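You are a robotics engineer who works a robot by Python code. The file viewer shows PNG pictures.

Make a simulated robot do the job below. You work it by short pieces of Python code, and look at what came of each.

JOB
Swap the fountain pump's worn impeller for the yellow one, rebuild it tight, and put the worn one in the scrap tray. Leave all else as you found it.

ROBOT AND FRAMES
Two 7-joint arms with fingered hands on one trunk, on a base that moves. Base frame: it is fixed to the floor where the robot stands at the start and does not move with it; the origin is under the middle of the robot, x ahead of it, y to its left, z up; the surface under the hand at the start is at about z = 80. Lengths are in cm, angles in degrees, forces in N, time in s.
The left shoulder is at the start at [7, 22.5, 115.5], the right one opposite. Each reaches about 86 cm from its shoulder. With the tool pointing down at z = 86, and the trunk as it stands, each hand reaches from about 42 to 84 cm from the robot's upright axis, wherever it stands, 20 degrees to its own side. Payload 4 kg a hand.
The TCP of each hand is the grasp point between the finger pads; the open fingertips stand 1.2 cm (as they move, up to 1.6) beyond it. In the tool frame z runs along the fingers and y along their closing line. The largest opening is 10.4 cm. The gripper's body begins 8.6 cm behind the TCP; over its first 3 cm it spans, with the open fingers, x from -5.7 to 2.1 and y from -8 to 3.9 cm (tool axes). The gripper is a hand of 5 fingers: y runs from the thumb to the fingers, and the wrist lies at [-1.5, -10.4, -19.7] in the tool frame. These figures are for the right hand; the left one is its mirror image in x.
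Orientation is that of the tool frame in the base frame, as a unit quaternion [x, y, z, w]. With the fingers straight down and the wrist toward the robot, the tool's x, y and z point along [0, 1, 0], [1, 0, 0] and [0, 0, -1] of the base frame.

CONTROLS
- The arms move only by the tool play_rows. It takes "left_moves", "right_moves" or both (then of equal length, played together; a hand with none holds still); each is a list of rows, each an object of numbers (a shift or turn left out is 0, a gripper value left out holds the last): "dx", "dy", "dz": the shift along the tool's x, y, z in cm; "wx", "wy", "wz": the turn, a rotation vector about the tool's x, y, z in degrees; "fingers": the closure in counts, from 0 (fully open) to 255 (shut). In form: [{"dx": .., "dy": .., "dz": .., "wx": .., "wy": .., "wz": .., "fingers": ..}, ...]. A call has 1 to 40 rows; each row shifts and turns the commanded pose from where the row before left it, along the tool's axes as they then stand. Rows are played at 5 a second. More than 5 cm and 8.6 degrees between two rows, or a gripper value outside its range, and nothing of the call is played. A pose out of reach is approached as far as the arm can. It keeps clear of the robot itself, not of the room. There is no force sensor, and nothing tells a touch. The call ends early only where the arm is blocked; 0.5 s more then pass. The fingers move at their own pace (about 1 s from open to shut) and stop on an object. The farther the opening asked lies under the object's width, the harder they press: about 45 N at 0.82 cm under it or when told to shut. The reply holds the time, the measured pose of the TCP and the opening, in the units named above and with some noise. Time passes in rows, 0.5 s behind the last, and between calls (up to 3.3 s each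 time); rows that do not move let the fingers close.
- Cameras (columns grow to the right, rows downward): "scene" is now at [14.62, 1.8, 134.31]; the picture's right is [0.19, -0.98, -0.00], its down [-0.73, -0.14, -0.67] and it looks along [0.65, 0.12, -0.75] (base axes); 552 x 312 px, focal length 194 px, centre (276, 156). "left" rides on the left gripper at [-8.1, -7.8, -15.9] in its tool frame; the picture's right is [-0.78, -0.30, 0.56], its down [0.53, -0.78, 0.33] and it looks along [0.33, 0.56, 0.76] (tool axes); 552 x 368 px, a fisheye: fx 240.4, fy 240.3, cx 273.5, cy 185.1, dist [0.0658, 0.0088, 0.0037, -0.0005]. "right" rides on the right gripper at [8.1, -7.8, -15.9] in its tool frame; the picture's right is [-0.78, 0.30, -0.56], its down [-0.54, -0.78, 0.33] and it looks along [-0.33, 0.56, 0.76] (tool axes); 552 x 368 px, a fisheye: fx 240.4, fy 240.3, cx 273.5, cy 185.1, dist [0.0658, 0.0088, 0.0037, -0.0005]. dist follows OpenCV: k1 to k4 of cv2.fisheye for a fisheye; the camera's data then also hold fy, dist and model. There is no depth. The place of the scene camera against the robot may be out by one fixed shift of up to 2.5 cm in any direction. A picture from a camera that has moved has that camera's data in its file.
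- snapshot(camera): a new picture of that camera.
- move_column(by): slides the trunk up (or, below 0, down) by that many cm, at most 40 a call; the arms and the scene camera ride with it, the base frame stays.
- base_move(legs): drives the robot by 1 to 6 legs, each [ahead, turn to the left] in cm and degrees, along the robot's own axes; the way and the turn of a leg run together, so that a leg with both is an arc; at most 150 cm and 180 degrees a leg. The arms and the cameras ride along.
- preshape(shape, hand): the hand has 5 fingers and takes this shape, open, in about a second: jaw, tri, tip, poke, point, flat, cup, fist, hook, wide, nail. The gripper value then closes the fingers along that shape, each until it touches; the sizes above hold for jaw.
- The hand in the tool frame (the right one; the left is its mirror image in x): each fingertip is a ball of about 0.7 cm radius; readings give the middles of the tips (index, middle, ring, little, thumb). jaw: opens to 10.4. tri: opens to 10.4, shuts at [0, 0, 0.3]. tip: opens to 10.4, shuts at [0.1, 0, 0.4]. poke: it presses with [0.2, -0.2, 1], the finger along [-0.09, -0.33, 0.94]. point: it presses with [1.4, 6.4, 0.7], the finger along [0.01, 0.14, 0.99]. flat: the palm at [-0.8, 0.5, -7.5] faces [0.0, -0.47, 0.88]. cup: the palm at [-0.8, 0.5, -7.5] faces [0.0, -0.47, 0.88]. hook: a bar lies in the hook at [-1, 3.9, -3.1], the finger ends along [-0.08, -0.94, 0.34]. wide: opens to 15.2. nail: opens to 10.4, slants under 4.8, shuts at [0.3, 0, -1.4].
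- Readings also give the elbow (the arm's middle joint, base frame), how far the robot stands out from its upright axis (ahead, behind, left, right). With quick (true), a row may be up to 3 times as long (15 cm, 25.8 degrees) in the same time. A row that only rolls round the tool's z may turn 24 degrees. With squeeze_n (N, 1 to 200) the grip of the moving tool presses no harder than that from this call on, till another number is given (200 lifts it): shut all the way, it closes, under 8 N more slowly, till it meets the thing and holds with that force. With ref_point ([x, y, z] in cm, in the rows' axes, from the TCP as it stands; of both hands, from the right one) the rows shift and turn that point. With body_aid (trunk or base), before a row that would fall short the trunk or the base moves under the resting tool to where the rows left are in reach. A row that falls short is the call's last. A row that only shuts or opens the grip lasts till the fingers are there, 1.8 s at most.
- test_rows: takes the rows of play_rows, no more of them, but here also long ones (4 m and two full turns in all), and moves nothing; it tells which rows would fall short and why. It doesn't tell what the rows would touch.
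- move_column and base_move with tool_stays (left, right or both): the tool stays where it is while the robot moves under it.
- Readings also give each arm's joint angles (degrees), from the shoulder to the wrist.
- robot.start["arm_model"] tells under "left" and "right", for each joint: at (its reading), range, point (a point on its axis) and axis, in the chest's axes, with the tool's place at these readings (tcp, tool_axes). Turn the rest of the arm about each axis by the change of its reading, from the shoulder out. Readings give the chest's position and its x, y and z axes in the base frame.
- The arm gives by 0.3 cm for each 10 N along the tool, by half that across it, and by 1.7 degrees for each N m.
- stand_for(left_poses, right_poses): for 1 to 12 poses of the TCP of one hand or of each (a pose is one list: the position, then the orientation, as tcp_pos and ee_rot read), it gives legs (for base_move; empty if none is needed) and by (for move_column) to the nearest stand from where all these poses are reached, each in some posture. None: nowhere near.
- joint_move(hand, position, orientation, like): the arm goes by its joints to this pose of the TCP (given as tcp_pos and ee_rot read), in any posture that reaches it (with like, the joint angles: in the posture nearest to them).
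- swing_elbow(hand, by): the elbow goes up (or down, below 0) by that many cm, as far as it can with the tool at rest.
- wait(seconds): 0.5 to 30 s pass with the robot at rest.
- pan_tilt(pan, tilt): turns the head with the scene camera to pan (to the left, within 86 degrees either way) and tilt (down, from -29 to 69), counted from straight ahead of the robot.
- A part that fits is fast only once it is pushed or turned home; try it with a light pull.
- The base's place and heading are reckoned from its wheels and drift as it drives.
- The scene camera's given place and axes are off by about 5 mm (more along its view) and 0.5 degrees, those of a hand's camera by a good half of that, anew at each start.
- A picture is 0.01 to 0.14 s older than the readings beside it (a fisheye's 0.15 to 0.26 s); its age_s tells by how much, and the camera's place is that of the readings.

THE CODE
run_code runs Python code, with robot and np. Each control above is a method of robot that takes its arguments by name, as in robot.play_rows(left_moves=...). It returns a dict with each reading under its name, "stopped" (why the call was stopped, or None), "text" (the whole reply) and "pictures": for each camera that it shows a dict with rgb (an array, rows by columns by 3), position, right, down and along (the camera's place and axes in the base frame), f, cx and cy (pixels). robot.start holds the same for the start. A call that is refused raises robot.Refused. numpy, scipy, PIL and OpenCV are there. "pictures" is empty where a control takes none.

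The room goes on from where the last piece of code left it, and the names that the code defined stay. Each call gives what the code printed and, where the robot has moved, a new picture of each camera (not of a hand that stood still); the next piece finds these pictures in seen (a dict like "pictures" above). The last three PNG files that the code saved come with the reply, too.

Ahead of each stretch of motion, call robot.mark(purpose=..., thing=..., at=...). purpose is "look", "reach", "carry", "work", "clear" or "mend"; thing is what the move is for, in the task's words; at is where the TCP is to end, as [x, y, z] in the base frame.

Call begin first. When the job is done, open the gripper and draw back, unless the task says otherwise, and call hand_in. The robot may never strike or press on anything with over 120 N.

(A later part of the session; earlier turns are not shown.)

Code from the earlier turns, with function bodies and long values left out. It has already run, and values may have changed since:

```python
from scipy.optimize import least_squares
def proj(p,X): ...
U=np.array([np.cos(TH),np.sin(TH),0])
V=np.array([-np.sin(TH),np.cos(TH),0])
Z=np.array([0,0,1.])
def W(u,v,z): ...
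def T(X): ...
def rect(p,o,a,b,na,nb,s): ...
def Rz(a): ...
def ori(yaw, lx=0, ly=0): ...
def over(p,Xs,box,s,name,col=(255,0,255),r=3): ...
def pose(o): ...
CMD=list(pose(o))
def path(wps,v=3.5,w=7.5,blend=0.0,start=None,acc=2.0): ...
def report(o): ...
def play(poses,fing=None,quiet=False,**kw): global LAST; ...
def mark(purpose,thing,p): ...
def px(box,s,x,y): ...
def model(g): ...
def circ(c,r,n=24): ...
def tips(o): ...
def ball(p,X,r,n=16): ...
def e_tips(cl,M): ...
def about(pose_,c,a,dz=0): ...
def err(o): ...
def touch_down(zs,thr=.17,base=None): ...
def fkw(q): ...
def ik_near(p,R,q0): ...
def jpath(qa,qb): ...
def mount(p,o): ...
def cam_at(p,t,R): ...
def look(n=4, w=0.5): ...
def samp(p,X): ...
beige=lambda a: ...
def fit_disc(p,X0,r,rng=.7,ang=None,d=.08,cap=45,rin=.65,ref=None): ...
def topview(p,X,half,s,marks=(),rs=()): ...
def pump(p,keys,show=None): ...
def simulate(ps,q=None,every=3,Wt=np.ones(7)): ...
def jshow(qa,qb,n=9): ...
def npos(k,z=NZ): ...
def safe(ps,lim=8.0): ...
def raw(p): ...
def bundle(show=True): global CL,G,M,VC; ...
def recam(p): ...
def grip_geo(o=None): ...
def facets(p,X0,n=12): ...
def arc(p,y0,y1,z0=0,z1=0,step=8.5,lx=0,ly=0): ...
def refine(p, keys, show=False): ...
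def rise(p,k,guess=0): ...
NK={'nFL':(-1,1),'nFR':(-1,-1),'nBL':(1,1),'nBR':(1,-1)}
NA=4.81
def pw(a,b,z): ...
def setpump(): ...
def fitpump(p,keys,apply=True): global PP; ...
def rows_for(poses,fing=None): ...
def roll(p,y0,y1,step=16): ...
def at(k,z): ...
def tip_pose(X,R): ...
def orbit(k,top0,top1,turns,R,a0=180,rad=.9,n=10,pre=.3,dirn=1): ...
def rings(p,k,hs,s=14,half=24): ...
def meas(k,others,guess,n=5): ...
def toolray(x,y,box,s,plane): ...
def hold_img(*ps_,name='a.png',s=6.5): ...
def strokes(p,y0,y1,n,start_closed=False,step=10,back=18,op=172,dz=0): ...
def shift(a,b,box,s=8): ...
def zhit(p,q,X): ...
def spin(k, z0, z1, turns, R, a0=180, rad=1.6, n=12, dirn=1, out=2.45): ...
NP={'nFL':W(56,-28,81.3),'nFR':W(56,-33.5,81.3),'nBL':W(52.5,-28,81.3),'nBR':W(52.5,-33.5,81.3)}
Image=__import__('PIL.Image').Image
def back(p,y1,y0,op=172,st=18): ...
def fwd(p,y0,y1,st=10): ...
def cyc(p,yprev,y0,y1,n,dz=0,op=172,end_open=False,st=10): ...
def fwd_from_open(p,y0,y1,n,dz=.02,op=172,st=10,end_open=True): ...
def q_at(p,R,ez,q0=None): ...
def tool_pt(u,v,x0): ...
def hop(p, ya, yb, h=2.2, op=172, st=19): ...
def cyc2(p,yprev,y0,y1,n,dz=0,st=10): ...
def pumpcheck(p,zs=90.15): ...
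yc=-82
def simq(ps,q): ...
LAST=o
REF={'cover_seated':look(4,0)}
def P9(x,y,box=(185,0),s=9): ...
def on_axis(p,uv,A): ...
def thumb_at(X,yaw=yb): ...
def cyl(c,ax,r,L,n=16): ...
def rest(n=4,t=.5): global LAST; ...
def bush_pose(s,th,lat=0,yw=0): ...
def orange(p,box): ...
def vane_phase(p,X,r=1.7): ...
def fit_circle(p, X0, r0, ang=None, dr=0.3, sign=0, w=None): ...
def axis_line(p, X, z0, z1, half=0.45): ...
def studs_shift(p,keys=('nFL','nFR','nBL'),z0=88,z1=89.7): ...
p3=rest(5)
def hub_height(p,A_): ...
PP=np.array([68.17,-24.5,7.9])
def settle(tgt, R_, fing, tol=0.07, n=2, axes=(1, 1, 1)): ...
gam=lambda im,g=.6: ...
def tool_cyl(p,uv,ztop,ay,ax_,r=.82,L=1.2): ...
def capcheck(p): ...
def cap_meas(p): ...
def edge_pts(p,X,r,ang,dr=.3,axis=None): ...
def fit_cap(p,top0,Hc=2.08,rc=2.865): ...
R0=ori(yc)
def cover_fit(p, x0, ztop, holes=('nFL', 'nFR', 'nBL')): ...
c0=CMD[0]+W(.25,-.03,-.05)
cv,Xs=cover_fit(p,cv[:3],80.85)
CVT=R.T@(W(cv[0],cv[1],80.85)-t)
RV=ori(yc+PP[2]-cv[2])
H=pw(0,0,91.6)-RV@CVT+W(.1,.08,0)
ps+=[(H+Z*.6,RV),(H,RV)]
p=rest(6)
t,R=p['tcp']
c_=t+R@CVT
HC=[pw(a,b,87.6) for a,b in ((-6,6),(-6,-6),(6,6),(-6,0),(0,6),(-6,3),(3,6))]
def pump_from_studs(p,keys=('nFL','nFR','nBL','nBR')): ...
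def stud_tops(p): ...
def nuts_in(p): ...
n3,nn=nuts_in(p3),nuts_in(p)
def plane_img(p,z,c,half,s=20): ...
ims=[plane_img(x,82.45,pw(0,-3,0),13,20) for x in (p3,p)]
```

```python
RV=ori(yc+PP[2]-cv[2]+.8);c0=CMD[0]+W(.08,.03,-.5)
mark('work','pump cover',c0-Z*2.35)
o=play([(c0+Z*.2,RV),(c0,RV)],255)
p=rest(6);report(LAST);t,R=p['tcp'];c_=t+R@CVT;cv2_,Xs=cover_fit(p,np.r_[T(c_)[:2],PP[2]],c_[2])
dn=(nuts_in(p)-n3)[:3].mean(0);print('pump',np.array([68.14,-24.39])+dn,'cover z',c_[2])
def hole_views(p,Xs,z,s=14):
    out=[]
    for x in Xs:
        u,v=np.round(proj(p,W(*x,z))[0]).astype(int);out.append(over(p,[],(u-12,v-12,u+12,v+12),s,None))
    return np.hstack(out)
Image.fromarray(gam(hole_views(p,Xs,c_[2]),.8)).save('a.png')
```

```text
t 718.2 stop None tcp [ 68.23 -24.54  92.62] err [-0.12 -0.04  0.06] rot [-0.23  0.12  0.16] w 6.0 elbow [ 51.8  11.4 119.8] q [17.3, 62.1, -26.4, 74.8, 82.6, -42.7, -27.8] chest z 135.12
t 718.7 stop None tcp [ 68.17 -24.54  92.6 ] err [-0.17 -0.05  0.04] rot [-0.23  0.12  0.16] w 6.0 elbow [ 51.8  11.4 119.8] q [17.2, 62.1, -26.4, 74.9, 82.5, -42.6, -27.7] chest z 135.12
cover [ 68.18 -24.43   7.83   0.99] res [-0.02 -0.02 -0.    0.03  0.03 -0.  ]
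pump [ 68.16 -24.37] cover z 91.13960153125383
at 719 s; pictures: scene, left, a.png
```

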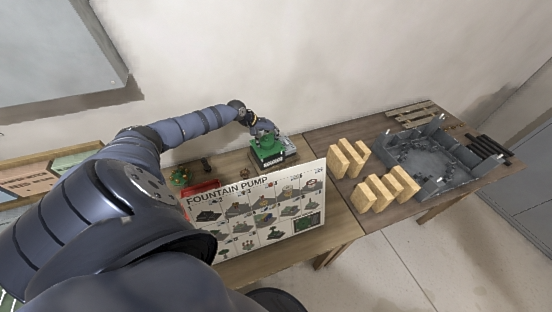

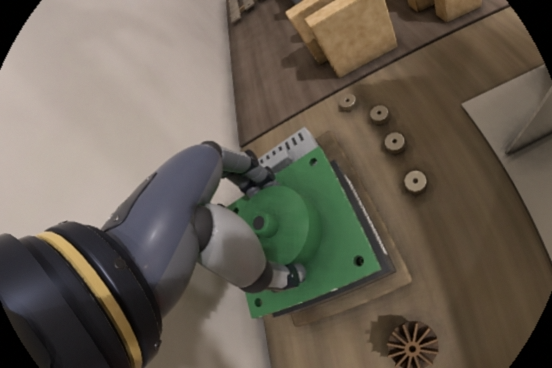

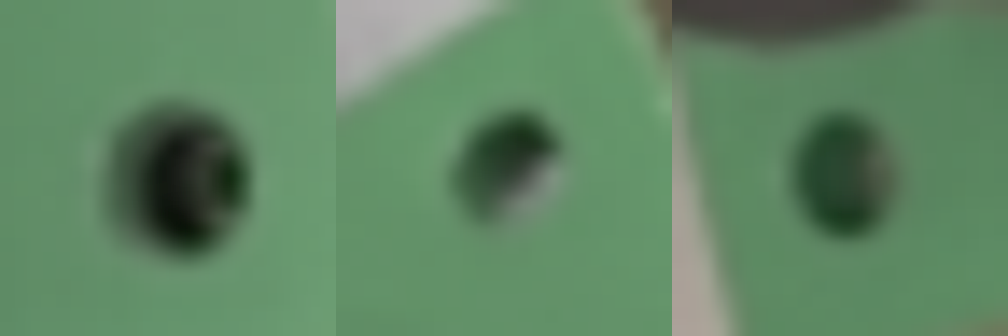

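```python
c0=CMD[0]+W(0,.04,0)
o=play([(c0-Z*z,RV) for z in (.25,.55,.9,1.3)],255);grip_geo()
p=rest(5);report(LAST)
Image.fromarray(np.hstack([over(x,[],(225,135,400,325),3.3,None) for x in (REF['cover_1cm'],p)])).save('a.png')
```

```text
t 720.0 stop None tcp [ 68.13 -24.45  91.21] err [-0.21  0.   -0.05] rot [-0.34  0.24  0.16] w 5.95 elbow [ 51.7  11.2 119.4] q [17.0, 60.7, -26.6, 73.1, 82.7, -41.9, -29.4] chest z 135.12
  tips [[-0.95, 3.61, 0.42], [0.94, 3.66, 0.47], [0.02, -4.03, 0.3]] centre [ 0.09 -0.14] R 3.89 windup 0.0
t 720.5 stop None tcp [ 68.16 -24.48  91.21] err [-0.19 -0.02 -0.05] rot [-0.23  0.12  0.16] w 5.95 elbow [ 51.3  11.2 119.4] q [17.0, 60.7, -26.6, 73.1, 82.7, -41.9, -29.4] chest z 135.12
at 720 s; pictures: scene, left, a.png
```

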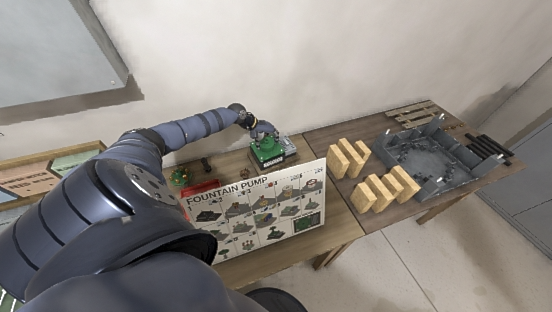

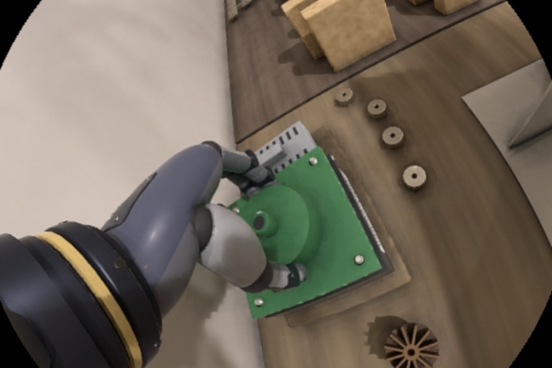

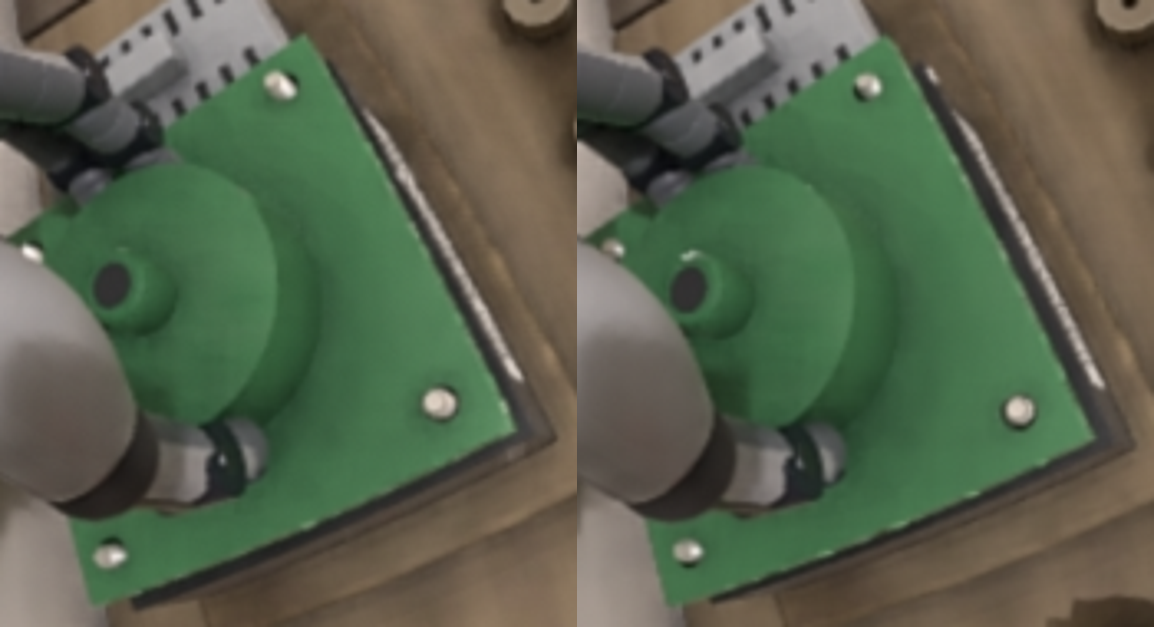

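```python
o=play([(c0-Z*z,RV) for z in (1.75,2.2,2.5,2.65)],255);grip_geo()
p=rest(5);report(LAST);REF['cover_reseated']=p
Image.fromarray(np.hstack([over(x,[],(225,135,400,325),3.3,None) for x in (REF['cover_seated'],p)])).save('a.png')
t,R=p['tcp'];c_=t+R@CVT;cv3,Xs=cover_fit(p,np.r_[T(c_)[:2],PP[2]],88.8);print(c_[2])
```

```text
t 721.5 stop None tcp [ 68.33 -24.57  90.39] err [-0.01 -0.12  0.48] rot [-0.23  0.01  0.16] w 5.95 elbow [ 51.1  10.3 118.9] q [17.5, 59.1, -26.8, 70.9, 82.7, -41.5, -31.2] chest z 135.1
  tips [[-0.94, 3.51, 0.41], [0.94, 3.66, 0.47], [0.02, -4.03, 0.3]] centre [ 0.3  -0.16] R 3.88 windup 0.0
t 722.0 stop None tcp [ 68.33 -24.57  90.4 ] err [-0.01 -0.12  0.49] rot [-0.23  0.01  0.16] w 5.95 elbow [ 51.1  10.3 118.9] q [17.5, 59.1, -26.9, 71.0, 82.6, -41.5, -31.1] chest z 135.09
cover [ 68.59 -24.39  12.47   1.03] res [ 0.19  0.29  0.05 -0.24 -0.24 -0.05]
88.93959524704037
at 722 s; pictures: scene, left, a.png
```

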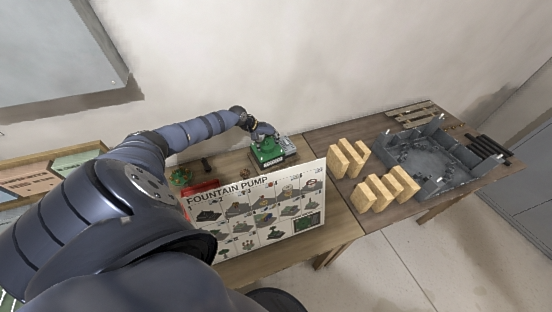

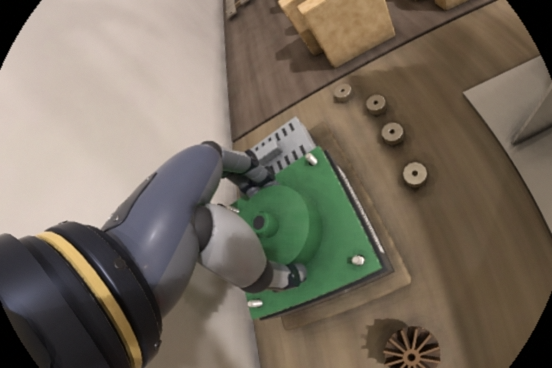

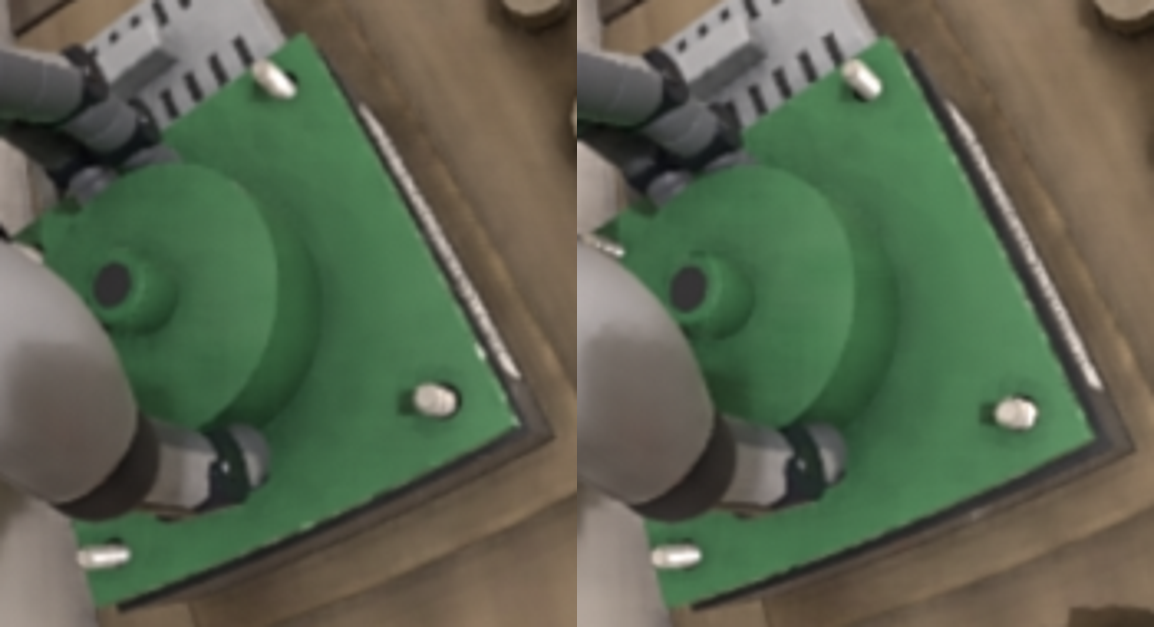

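```python
for kk,x in zip(('nFL','nFR','nBL','nBR'),n3): NP[kk]=W(x[0]+.04,x[1]-.08,81.45)
PP=np.array([68.18,-24.47,8.0]);setpump()
c1=CMD[0].copy()
mark('clear','pump cover',c1+Z*5)
o=play([(c1+Z*.35,RV)]*2,[255,55],quiet=True)
k='nFL';N0=NP[k];RN=ori(-90,0,1)
mark('reach','thumb nut',N0-Z*.15)
ps=path([(c1+Z*5.5,RV),(W(58,-27.5,93.5),RN),(N0+Z*6,RN),(N0+Z*1.9,RN)],blend=1.0)
n=len(ps);f=[55,55]+list(np.linspace(80,172,n-5))+[172]*3
print(simulate(ps,every=3))
o=play(safe(ps),f,squeeze_n=8)
p=rest(4);report(LAST);X,sc=fit_disc(p,N0,1.25,rng=.5);print(T(X),sc)
```

```text
[ 68.3 -24.5  91.9] e 0.0 clr 14.7 elbow [ 52.  11. 120.] [ 17.  61. -27.  74.  82. -43. -29.]
[ 62.2 -26.3  94.3] e 0.0 clr 16.0 elbow [ 52.  13. 121.] [ 15.  64. -28.  87.  78. -42. -20.]
[ 56.4 -27.9  88.3] e 0.0 clr 11.9 elbow [ 50.  11. 117.] [ 13.  57. -32.  88.  70. -38. -19.]
[ 55.9 -28.   83.4] e 0.0 clr 9.2 elbow [ 49.  10. 115.] [ 13.  52. -34.  80.  70. -34. -25.]
(array([ 12.74,  51.95, -34.09,  80.28,  70.17, -33.71, -25.02]), np.float64(9.200076455060808))
t 726.0 stop None tcp [ 55.96 -28.21  83.39] err [ 0.09 -0.2   0.04] rot [ 0.19 -0.02  0.28] w 3.3 elbow [ 48.4   9.9 115.2] q [13.1, 51.8, -34.3, 79.6, 70.4, -33.6, -25.2] chest z 135.33
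t 726.5 stop None tcp [ 55.97 -28.2   83.42] err [ 0.11 -0.18  0.07] rot [ 0.3  -0.03  0.28] w 3.28 elbow [ 48.4   9.9 115.2] q [13.1, 51.8, -34.3, 79.7, 70.3, -33.6, -25.1] chest z 135.33
[ 55.77 -28.11  81.45] 5.297860041926188
at 726 s; pictures: scene, left
```

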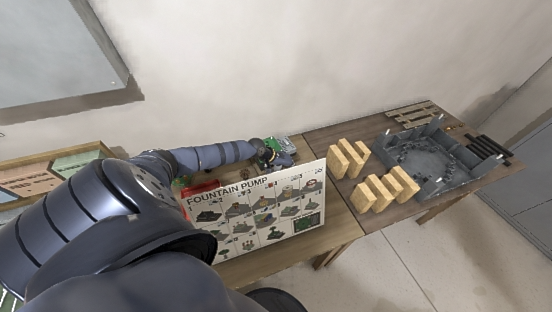

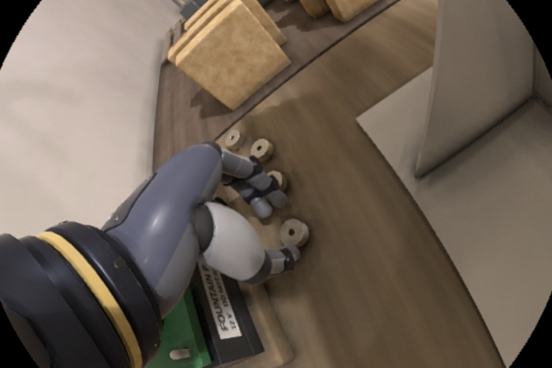

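```python
def nut_pick(X,RN):
    t=pose(LAST)[0];c=CMD[0]+(X-t)*[.8,.8,0];c[2]=81.28
    ps=path([(c,RN)],v=.9);simulate(ps,every=0)
    play(safe(ps,7.5)+[(c,RN)]*2,[172]*len(ps)+[255]*2,squeeze_n=8);grip_geo()
    p=rest(5);t,R=p['tcp'];Xn,sc=fit_disc(p,np.r_[t[:2],81.47],1.25,rng=.4)
    Xb,sc2=fit_disc(p,Xn,.33,rng=.15,d=.08,rin=.2,cap=200);NT=R.T@(Xb-t);print('nut',T(Xn),sc,'bore',T(Xb),sc2,'in tool',NT)
    return p,NT,R.T@Z
pg,NT,NZ=nut_pick(X,RN)
def nut_overlay(p,NT,NZ,extra=(),name='a.png'):
    t,R=p['tcp'];top=t+R@NT;ax=R@NZ
    im=over(p,cyl(top-ax*.5,ax,1.27,1.0,36)+circ(top,.33,10)+list(extra),(255,200,320,260),14,None,r=2)
    if name: Image.fromarray(gam(im,.75)).save(name)
    return im
nut_overlay(pg,NT,NZ);
```

```text
t 728.8 stop None tcp [ 55.65 -27.92  81.33] err [-0.05  0.02  0.05] rot [ 0.3  -0.03  0.28] w 1.54 elbow [ 48.    9.2 114.2] q [12.8, 49.6, -35.0, 76.6, 70.7, -31.8, -27.7] chest z 135.33
  tips [[-0.91, 1.09, 0.35], [0.86, 1.62, 0.38], [-0.08, -1.77, 0.33]] centre [ 0.4  -0.08] R 1.76 windup -1.0
nut [ 56.06 -27.86  81.47] 4.86469460132791 bore [ 56.02 -27.9   81.47] 8.282063441564256 in tool [ 0.37 -0.02 -0.14]
at 729 s; pictures: scene, left, a.png
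```

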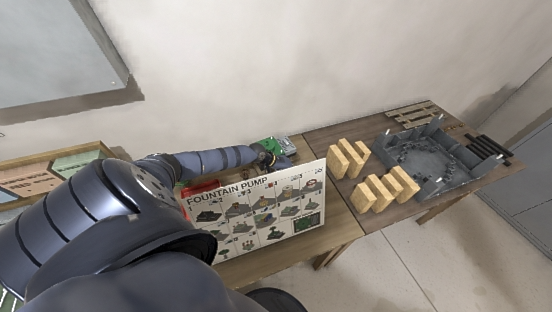

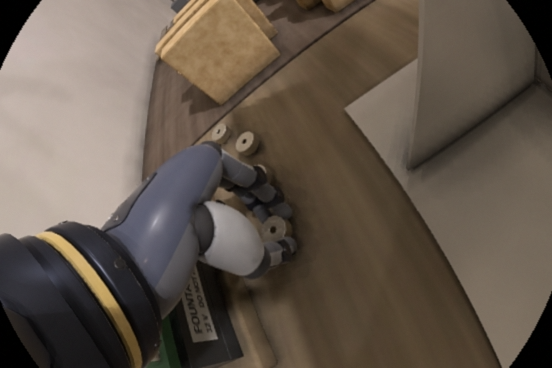

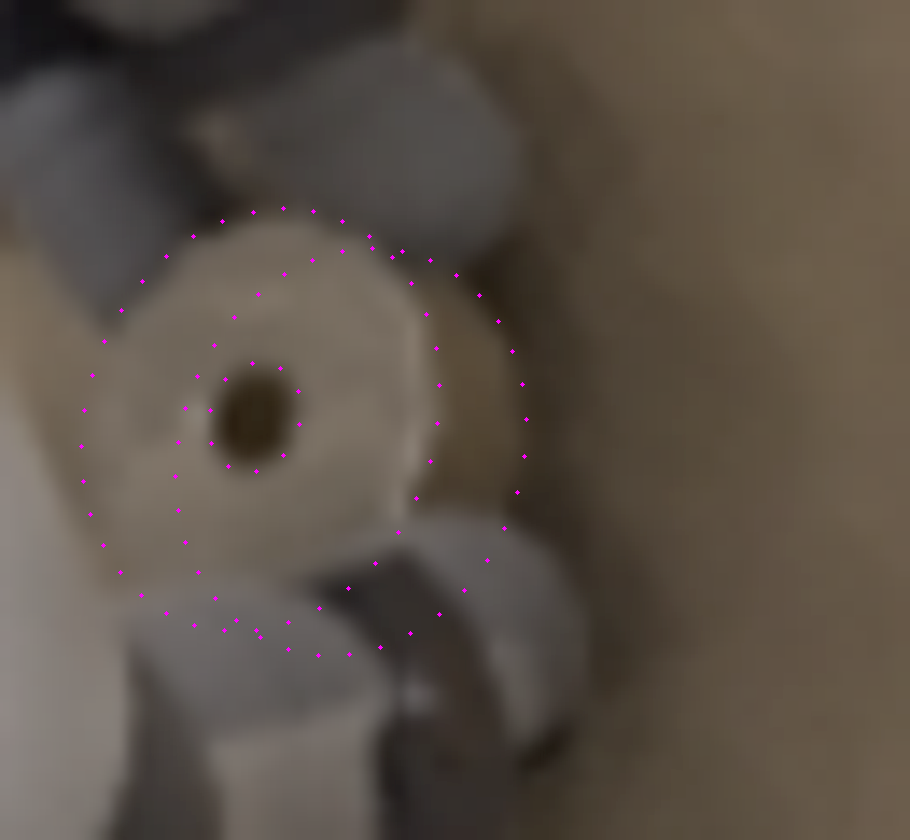

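```python
def nut_in_hand(p,NT,NZ):
    # top centre by the bore, tilt by the lower rim of the head
    t,R=p['tcp'];top=t+R@NT
    Xb,sc=fit_disc(p,top,.33,rng=.3,d=.08,rin=.2,cap=200)
    vd=p['position']-Xb;a0=np.degrees(np.arctan2(vd@V,vd@U))
    Xl,r,e=fit_circle(p,Xb-Z*1.0,1.25,a0+np.arange(5,75,5.),dr=.25,sign=1)
    return Xb,Xl
def stud_pos(p,k,keys=None):
    rows=[]
    for kk in (keys or NK):
        uv=proj(p,at(kk,89.5))[0]
        if not(5<uv[0]<546 and 5<uv[1]<362): continue
        l,n,w_=axis_line(p,M[kk],89.0,89.9,.6);print('  ',kk,round(l,2),n.round(2),round(w_,2))
    X,sc=fit_disc(p,pw(0,0,92.8),.55,rng=.5,d=.08,rin=.3,cap=200);print('   spigot',T(X)[:2]-PP[:2],round(sc,1))
    X,r,e=fit_circle(p,pw(0,0,91.5),3.45,sign=1);print('   dome',T(X)[:2]-PP[:2],round(r,2),round(e,3))
k='nFL';S_=at(k,92.1);c0=CMD[0].copy();H=S_-RN@NT
mark('carry','thumb nut',H-Z*1.5)
ps=[(c0+Z*z,RN) for z in (.6,1.6)]
ps+=path([(c0+Z*10.5,RN),(H+Z*2-U*2.5-V*2.5,RN),(H+Z*1.0,RN),(H,RN)],start=ps[-1],v=3,blend=.7)
o=play(safe(ps,7.5),255);grip_geo()
p=rest(6);report(LAST);Xb,Xl=nut_in_hand(p,NT,NZ);t,R=p['tcp'];print('nut top',T(Xb),'lower',T(Xl),'in tool',R.T@(Xb-t));stud_pos(p,k);print(T(M[k]))
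nut_overlay(p,R.T@(Xb-t),NZ,[at(k,z) for z in (88.8,89.5,90.15)]+circ(at(k,88.8),.45,12));
```

```text
t 731.8 stop None tcp [ 62.19 -20.62  92.03] err [-0.19 -0.22  0.07] rot [ 0.19 -0.02  0.28] w 1.44 elbow [ 51.5  16.2 123.5] q [1.8, 70.5, -23.7, 87.7, 92.6, -34.8, -35.8] chest z 135.33
  tips [[-0.7, 1.16, 0.34], [0.86, 1.62, 0.38], [0.0, -1.71, 0.31]] centre [ 0.51 -0.07] R 1.72 windup -1.0
t 732.3 stop None tcp [ 62.17 -20.6   92.03] err [-0.21 -0.2   0.07] rot [ 0.3  -0.03  0.28] w 1.44 elbow [ 51.5  16.2 123.5] q [1.8, 70.5, -23.8, 87.8, 92.5, -34.8, -35.6] chest z 135.33
nut top [ 62.51 -20.54  92.17] lower [ 62.56 -20.61  91.17] in tool [ 0.34 -0.06 -0.14]
   nFL -0.12 [0.68 0.73] 0.87
   nFR -0.0 [0.87 0.49] 0.62
   nBL -0.14 [0.35 0.94] 0.65
   nBR 0.18 [0.64 0.77] 0.83
   spigot [-0.38 -0.57] 4.3
   dome [0.01 0.04] 3.48 0.038
[ 62.75 -20.38  90.19]
at 732 s; pictures: scene, left, a.png
```

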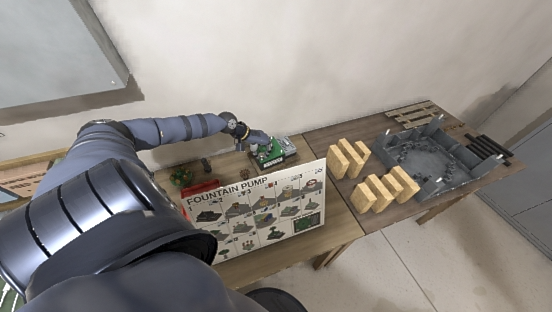

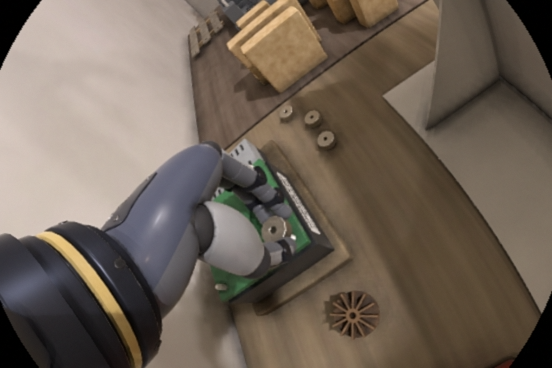

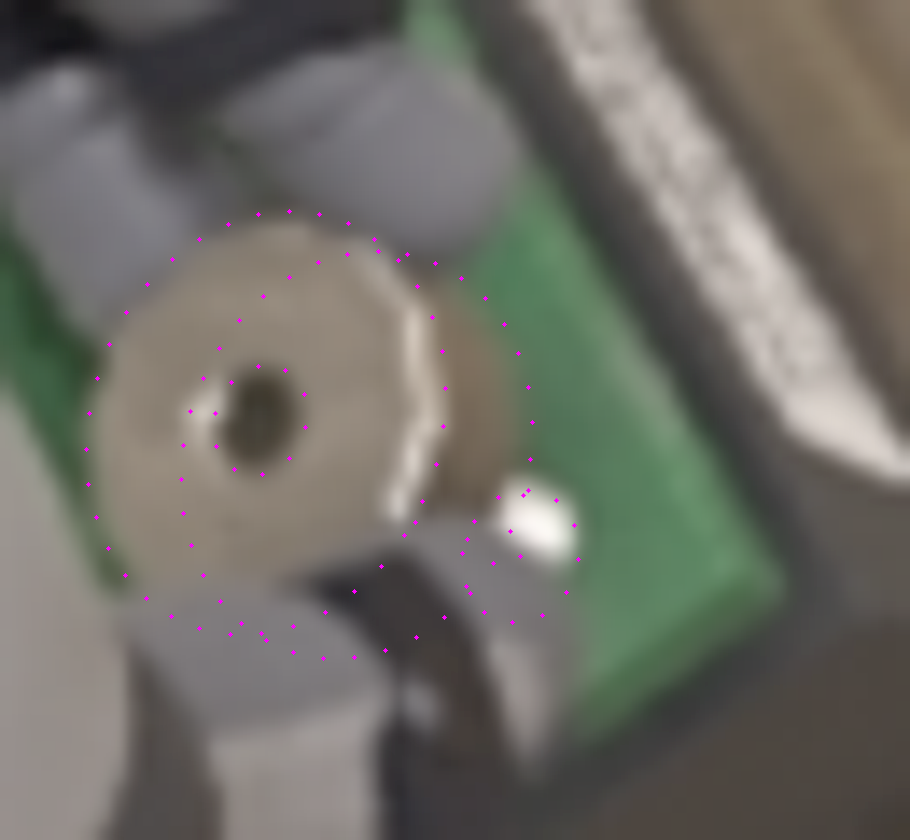

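```python
g=REF['cover_reseated']
print([ (kk,)+tuple(np.round(x,2) for x in axis_line(g,M[kk],89.1,89.9,.6)) for kk in NK])
def pump3(p,keys):
    rows=[(kk,)+axis_line(p,M[kk],89.1,89.9,.6)[:2] for kk in keys]
    def res(x): return np.r_[[((x[:2]+Rz(x[2])[:2,:2]@(np.array(NK[kk])*NA)-T(M[kk])[:2])@n-l)/.02 for kk,l,n in rows],(x[2]-PP[2])/.3]
    s=least_squares(res,PP);return s.x
pg_=pump3(g,('nFL','nFR','nBL'));print('pump in ref',pg_)
WB=W(61.5,-12.05,85.2)
def feats(p,keys):
    out={}
    for kk in keys:
        X0=WB if kk=='worn' else NP[kk];uv=proj(p,X0)[0]
        if not(8<uv[0]<544 and 8<uv[1]<360): continue
        if kk=='worn': X,sc=fit_disc(p,X0,.68,rng=.6,d=.08,rin=.8,cap=200);X,sc=fit_disc(p,X,.3,rng=.2,d=.08,rin=.2,cap=200)
        else: X,sc=fit_disc(p,X0,1.25,rng=.6)
        out[kk]=T(X)[:2]
    return out
F0=feats(g,['worn','nFR','nBL','nBR']);F1=feats(p,['worn','nFR','nBL','nBR']);print(F0);print({kk:F1[kk]-F0[kk] for kk in F1})
for kk in NK: print(kk,pg_[:2]+Rz(pg_[2])[:2,:2]@(np.array(NK[kk])*NA))
```

```text
[('nFL', np.float64(0.09), array([0.54, 0.84]), np.float64(0.59)), ('nFR', np.float64(0.06), array([0.92, 0.39]), np.float64(0.57)), ('nBL', np.float64(0.06), array([0.08, 1.  ]), np.float64(0.48)), ('nBR', np.float64(0.22), array([0.59, 0.81]), np.float64(0.77))]
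pump in ref [ 68.23 -24.41   7.93]
{'worn': array([ 61.57, -11.93]), 'nFR': array([ 56.05, -33.86]), 'nBL': array([ 55.99, -38.92]), 'nBR': array([ 59.07, -43.65])}
{'worn': array([-0.24, -0.15]), 'nFR': array([-0.27, -0.01]), 'nBL': array([-0.26,  0.01]), 'nBR': array([-0.24,  0.06])}
nFL [ 62.8  -20.31]
nFR [ 64.13 -29.84]
nBL [ 72.33 -18.98]
nBR [ 73.65 -28.51]
at 732 s; pictures: none, as the robot has not moved
```

```python
def stud_now(p,k,keys):
    F1=feats(p,keys);S0=pg_[:2]+Rz(pg_[2])[:2,:2]@(np.array(NK[k])*NA)
    ws=np.array([1/(np.linalg.norm(F0[kk]-S0)**2+9) for kk in F1]);ds=np.array([F1[kk]-F0[kk] for kk in F1])
    return S0+ws@ds/ws.sum(),ds
c0=CMD[0]+W(0,.12,-.35)
o=play([(c0,RN)],255)
p=rest(6);report(LAST);Xb,Xl=nut_in_hand(p,NT,NZ);t,R=p['tcp'];print('nut top',T(Xb),'lower',T(Xl));S0,ds=stud_now(p,k,['worn','nFR','nBL']);print('stud',S0,ds)
nut_overlay(p,R.T@(Xb-t),NZ,[W(*S0,z) for z in (88.8,89.5,90.15)]+circ(W(*S0,88.8),.3,12));
```

```text
t 732.8 stop None tcp [ 62.4  -20.37  91.72] err [ 0.02 -0.09  0.11] rot [ 0.3  -0.03  0.28] w 1.44 elbow [ 51.5  16.4 123.7] q [1.7, 70.1, -23.8, 87.2, 92.8, -34.7, -36.5] chest z 135.33
t 733.3 stop None tcp [ 62.39 -20.37  91.74] err [ 0.01 -0.09  0.13] rot [ 0.3  -0.03  0.28] w 1.44 elbow [ 51.5  16.4 123.7] q [1.7, 70.1, -23.8, 87.2, 92.8, -34.7, -36.5] chest z 135.33
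nut top [ 62.73 -20.31  91.88] lower [ 62.79 -20.35  90.88]
stud [ 62.71 -20.31] [[-0.08 -0.03]
 [-0.12  0.04]
 [-0.1   0.07]]
at 733 s; pictures: scene, left, a.png
```

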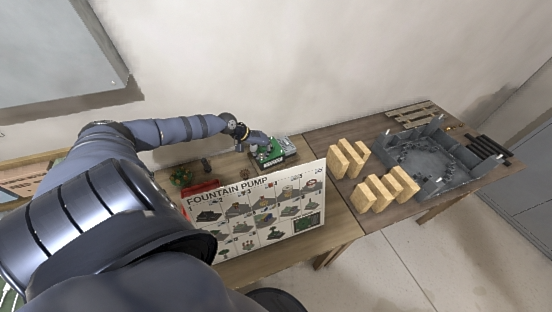

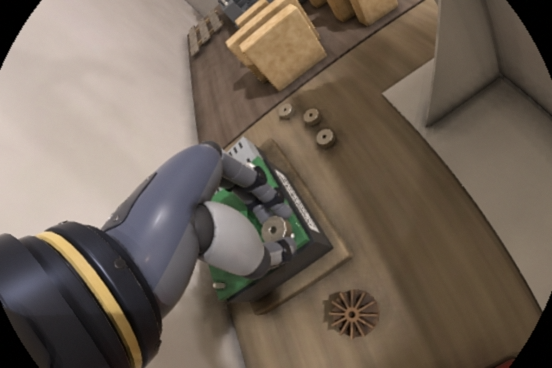

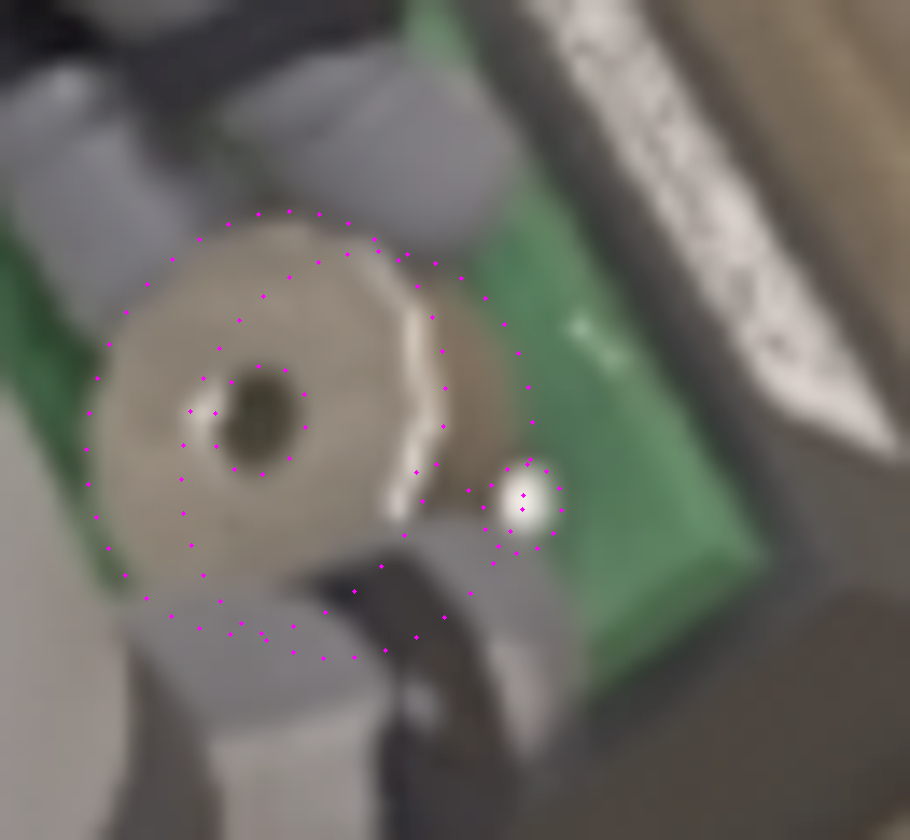

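```python
import inspect
print(CMD, T(CMD[0]))
```

```text
[array([65.39, -5.16, 91.61]), array([[ 0.97,  0.23,  0.  ],
       [ 0.23, -0.97, -0.02],
       [ 0.  ,  0.02, -1.  ]])] [ 62.38 -20.28  91.61]
at 733 s; pictures: none, as the robot has not moved
```

```python
c0=CMD[0].copy();tgt=c0-Z*1.2
mark('carry','first nut onto the front-left stud',tgt)
ps=path([(tgt,RN)],v=.3)
print(len(ps));play(safe(ps,7.5),255,squeeze_n=8)
p=rest(5);Xb,Xl=nut_in_hand(p,NT,NZ);print('top',T(Xb),'low',T(Xl),'tcp',T(p['tcp'][0]),err(LAST));grip_geo()
nut_overlay(p,NT,NZ);Image.fromarray(gam(np.array(over(p,[],(215,150,375,290),6,None,r=2)),.75)).save('b.png')
```

```text
5
t 734.7 stop None tcp [ 62.3  -20.5   90.52] err [-0.08 -0.22  0.11] rot [ 0.29 -0.14  0.28] w 1.46 elbow [ 51.   15.8 122.5] q [1.9, 68.5, -24.2, 85.8, 92.3, -34.3, -37.7] chest z 135.33
top [ 62.71 -20.48  90.63] low [ 62.79 -20.46  89.63] tcp [ 62.26 -20.48  90.49] [-0.12 -0.2   0.08]
  tips [[-0.92, 1.02, 0.38], [0.99, 1.61, 0.48], [0.02, -1.66, 0.32]] centre [ 0.44 -0.01] R 1.71 windup -0.0
at 735 s; pictures: scene, left, a.png, b.png
```

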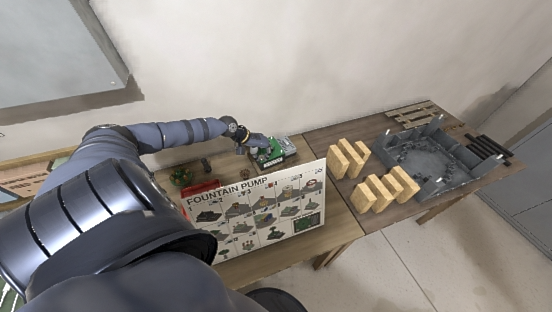

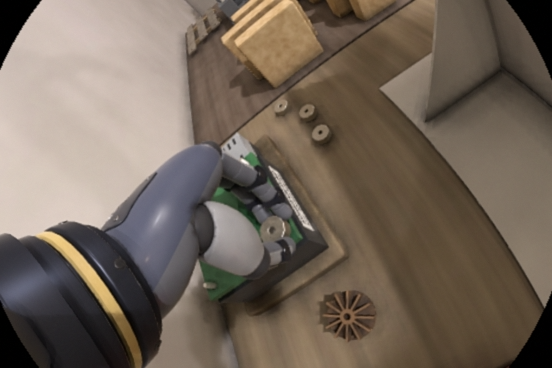

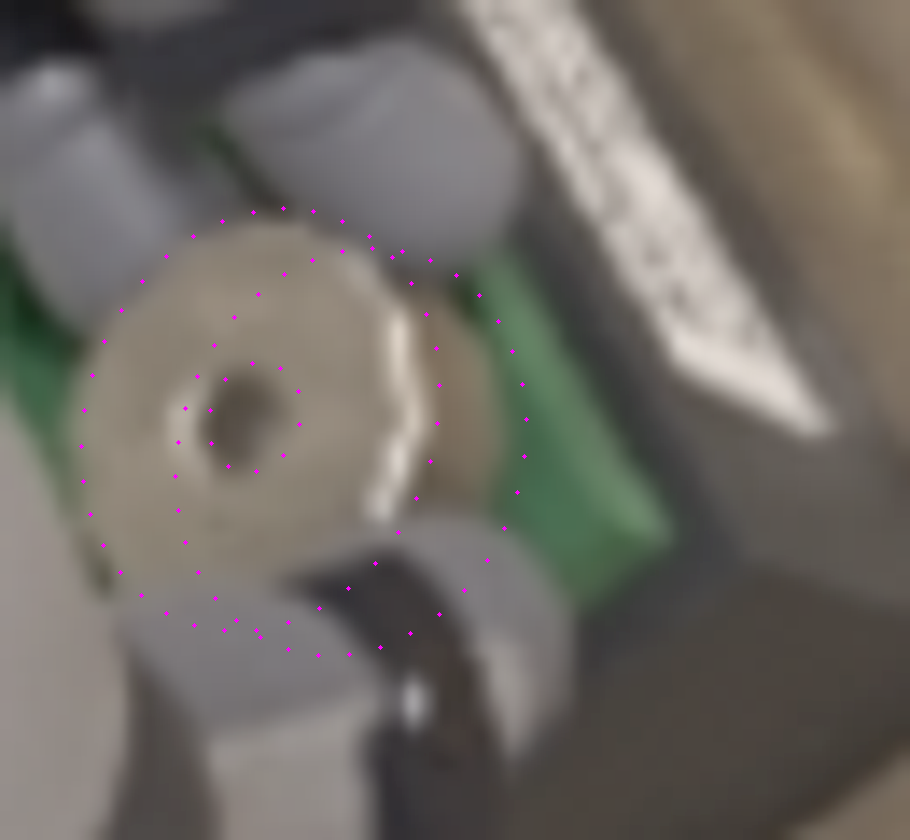

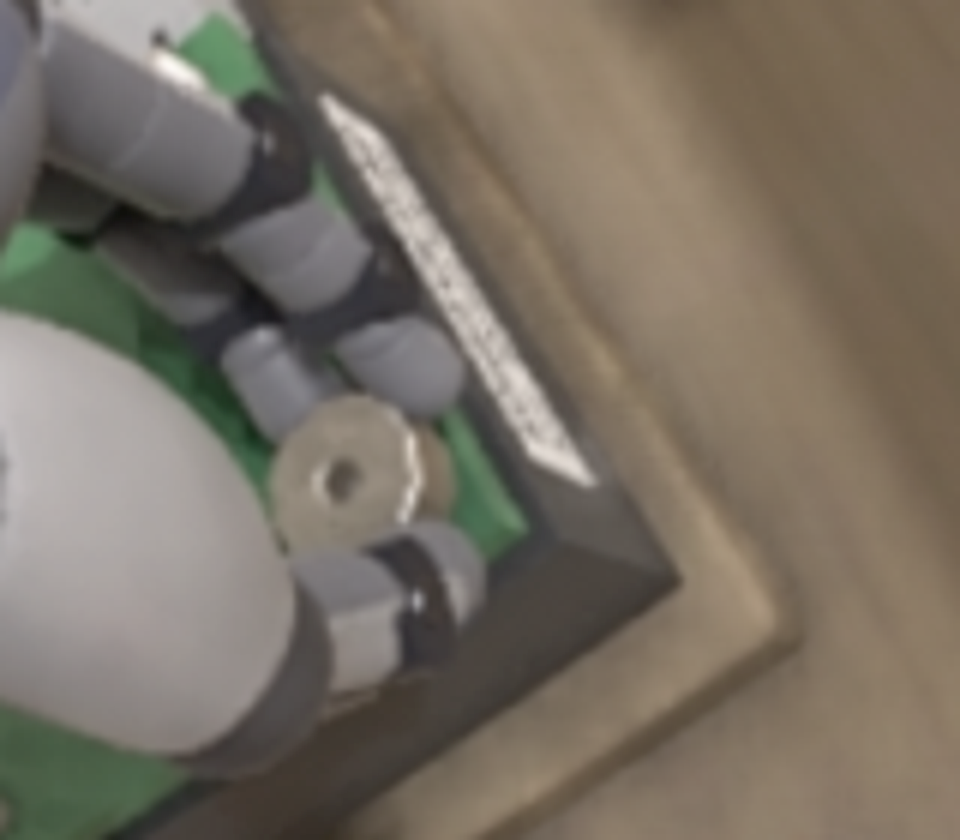

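```python
c=CMD[0]+RN@NT;print(T(c),T(M[k]))
n=11;w_=np.r_[.5,np.ones(n-2),.5];s=np.cumsum(w_)/w_.sum()
ps=[about((CMD[0],RN),c,-92*t,-.17*min(1,(i+1)/3)) for i,t in enumerate(s)]
mark('work','screw the front-left nut down',at(k,90.3))
play(safe(ps,7.5),255,squeeze_n=8);grip_geo()
p=rest(4);Xb,Xl=nut_in_hand(p,NT,NZ);print('top',T(Xb),'low',T(Xl),'tcp',T(p['tcp'][0]),err(LAST))
nut_overlay(p,NT,NZ)
print(REF.keys())
```

```text
[ 62.75 -20.26  90.55] [ 62.75 -20.38  90.19]
t 737.7 stop None tcp [ 62.69 -19.86  90.4 ] err [-0.05  0.03  0.16] rot [ 0.02  0.06 -0.22] w 1.45 elbow [ 51.6  -1.9 119.2] q [44.9, 45.2, -40.7, 37.6, 86.7, -102.7, -137.2] chest z 135.33
  tips [[-0.83, 0.89, 0.43], [0.82, 1.46, 0.36], [-0.25, -1.68, 0.27]] centre [ 0.46 -0.17] R 1.67 windup -5.0
top [ 62.75 -20.33  90.55] low [ 62.79 -20.37  89.55] tcp [ 62.69 -19.85  90.41] [-0.05  0.04  0.17]
dict_keys(['cover_seated', 'cover_1cm', 'cover_6cm', 'open_side', 'cap_top', 'cap_seated', 'nocap_side', 'bush_top', 'bush_seated', 'worn_top', 'worn_grip', 'yel_grip', 'bush_grip', 'cap_grip', 'open_side2', 'cover_grip', 'cover_reseated'])
at 738 s; pictures: scene, left, a.png
```

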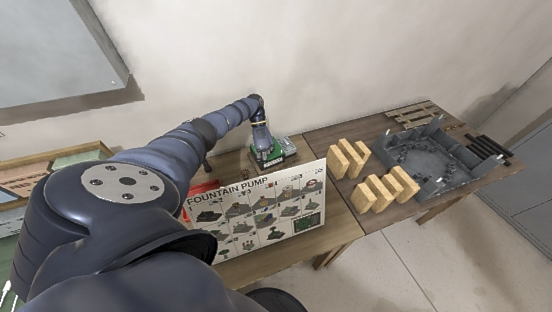

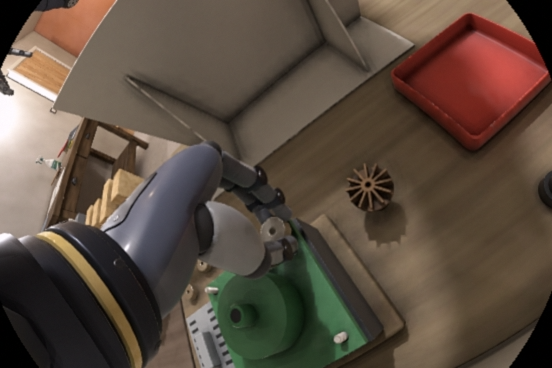

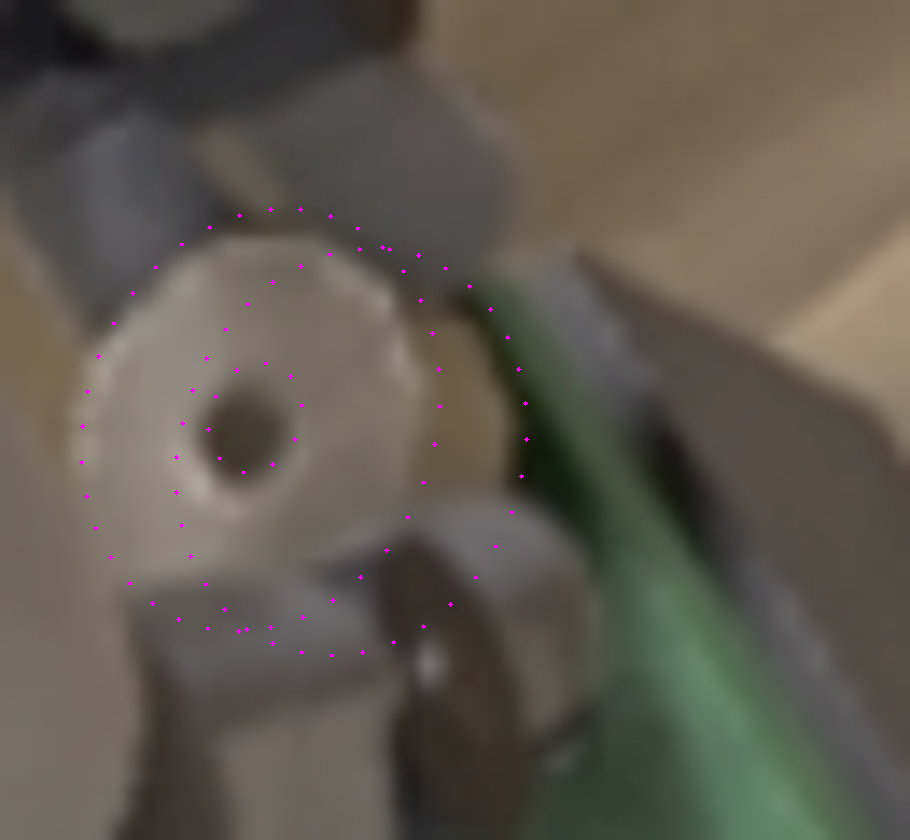

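```python
pc=W(62.78,-20.31,90.2)
ps=[(CMD[0].copy(),CMD[1].copy())];f=[172]
b=roll(pc,-182,-88,18);ps+=b;f+=[172]*len(b)
a,b=fwd_from_open(pc,-88,-183,5,dz=-.025,end_open=False);ps+=a;f+=b
print(len(ps))
play(safe(ps,7.5),f,squeeze_n=8);grip_geo()
p=rest(5);
t,R=p['tcp'];Xb,sc=fit_disc(p,at(k,90.46),.33,rng=.4,d=.08,rin=.2,cap=200);print(T(Xb),T(t),R.T@(Xb-t))
Image.fromarray(gam(over(p,circ(Xb,1.25,24),(245,195,310,260),14,None,r=2),.75)).save('a.png')
```

```text
100
t 750.3 stop None tcp [ 62.74 -20.03  90.18] err [-0.04  0.28  0.01] rot [-0.05  0.25  0.21] w 1.74 elbow [ 51.7  -2.2 119.3] q [45.6, 44.7, -41.8, 37.3, 86.3, -102.0, -137.6] chest z 135.35
t 762.1 stop None tcp [ 62.79 -20.15  90.21] err [0.01 0.16 0.08] rot [-0.07  0.09  0.05] w 1.74 elbow [ 51.4  -1.9 119.1] q [45.4, 44.8, -41.8, 37.5, 86.4, -101.8, -137.4] chest z 135.25
t 768.3 stop None tcp [ 62.73 -20.21  90.16] err [-0.05  0.1   0.06] rot [-0.21  0.28  0.37] w 1.76 elbow [ 51.4  -1.9 119.1] q [45.4, 44.7, -41.4, 37.4, 86.3, -102.0, -137.4] chest z 135.27
  tips [[-0.87, 1.21, 0.41], [0.86, 1.36, 0.33], [-0.12, -1.87, 0.31]] centre [ 0.12 -0.18] R 1.71 windup -2.0
[ 62.83 -20.27  90.46] [ 62.74 -20.19  90.17] [ 0.07 -0.09 -0.29]
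at 769 s; pictures: scene, left, a.png
```

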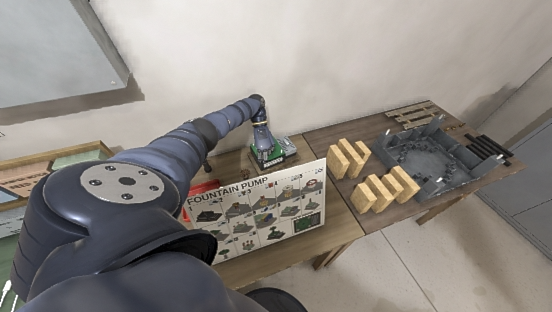

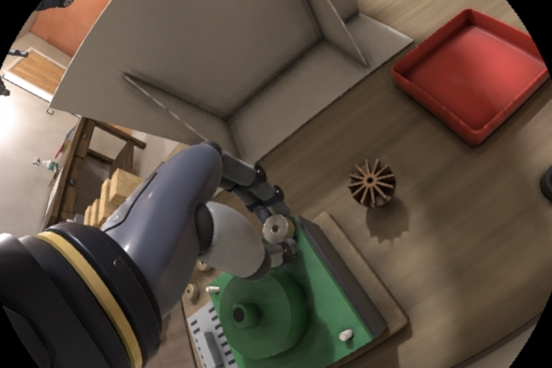

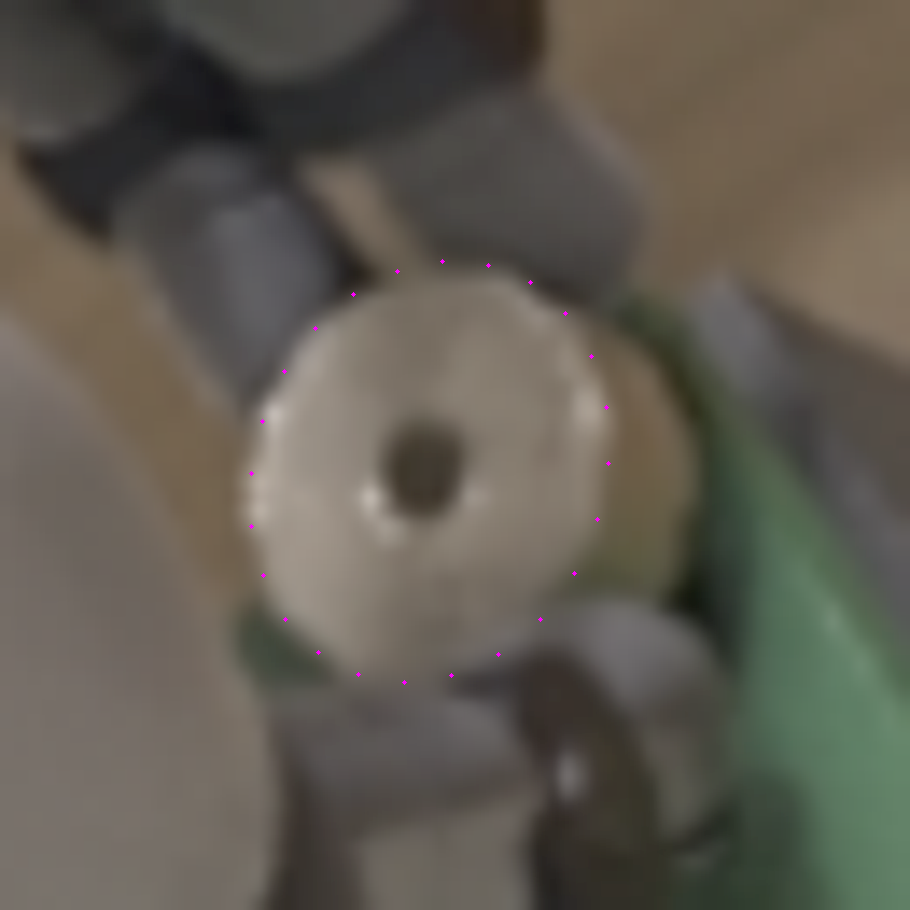

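```python
print(rise(p,k,.3),feats(p,['worn']),F0['worn']);p_a=p
pc=W(62.78,-20.33,90.08)
ps,f=cyc(pc,-183,-88,-183,6,dz=-.025)
play(safe(ps,7.5),f,squeeze_n=8);grip_geo()
p=rest(5);print(rise(p,k,.15),feats(p,['worn']))
t,R=p['tcp'];Xb,sc=fit_disc(p,at(k,90.31),1.25,rng=.4);print(T(Xb),T(t),R.T@(Xb-t))
Image.fromarray(gam(over(p,circ(Xb,1.25,24),(245,195,310,260),14,None,r=2),.75)).save('a.png')
```

```text
(np.float64(0.07), 0.01, np.float64(5.8)) {'worn': array([ 61.57, -11.88])} [ 61.57 -11.93]
t 780.5 stop None tcp [ 62.78 -20.28  90.18] err [0.   0.05 0.13] rot [-0.11  0.34  0.05] w 1.62 elbow [ 51.3  -2.1 119.4] q [45.8, 44.7, -42.3, 37.0, 86.7, -101.8, -137.9] chest z 135.3
t 792.8 stop None tcp [ 62.78 -20.32  90.13] err [0.   0.01 0.12] rot [-0.11  0.34 -0.11] w 1.35 elbow [ 51.5  -1.9 119.2] q [45.6, 44.9, -42.5, 37.5, 86.9, -101.8, -137.6] chest z 135.34
t 805.4 stop None tcp [ 62.79 -19.78  90.07] err [0.01 0.55 0.11] rot [0.25 0.05 0.05] w 0.38 elbow [ 51.6  -1.7 119.2] q [45.4, 45.0, -42.5, 37.6, 86.8, -101.6, -137.4] chest z 135.35
  tips [[-0.99, 0.5, 0.55], [0.92, 1.27, 0.17], [-0.81, -0.52, 0.21]] centre [0.24 0.19] R 1.27 windup -29.0
(np.float64(-0.62), 0.18, np.float64(3.1)) {'worn': array([ 61.6 , -12.06])}
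[ 63.24 -20.16  90.31] [ 62.74 -20.01  90.09] [ 0.12 -0.5  -0.22]
at 806 s; pictures: scene, left, a.png
```

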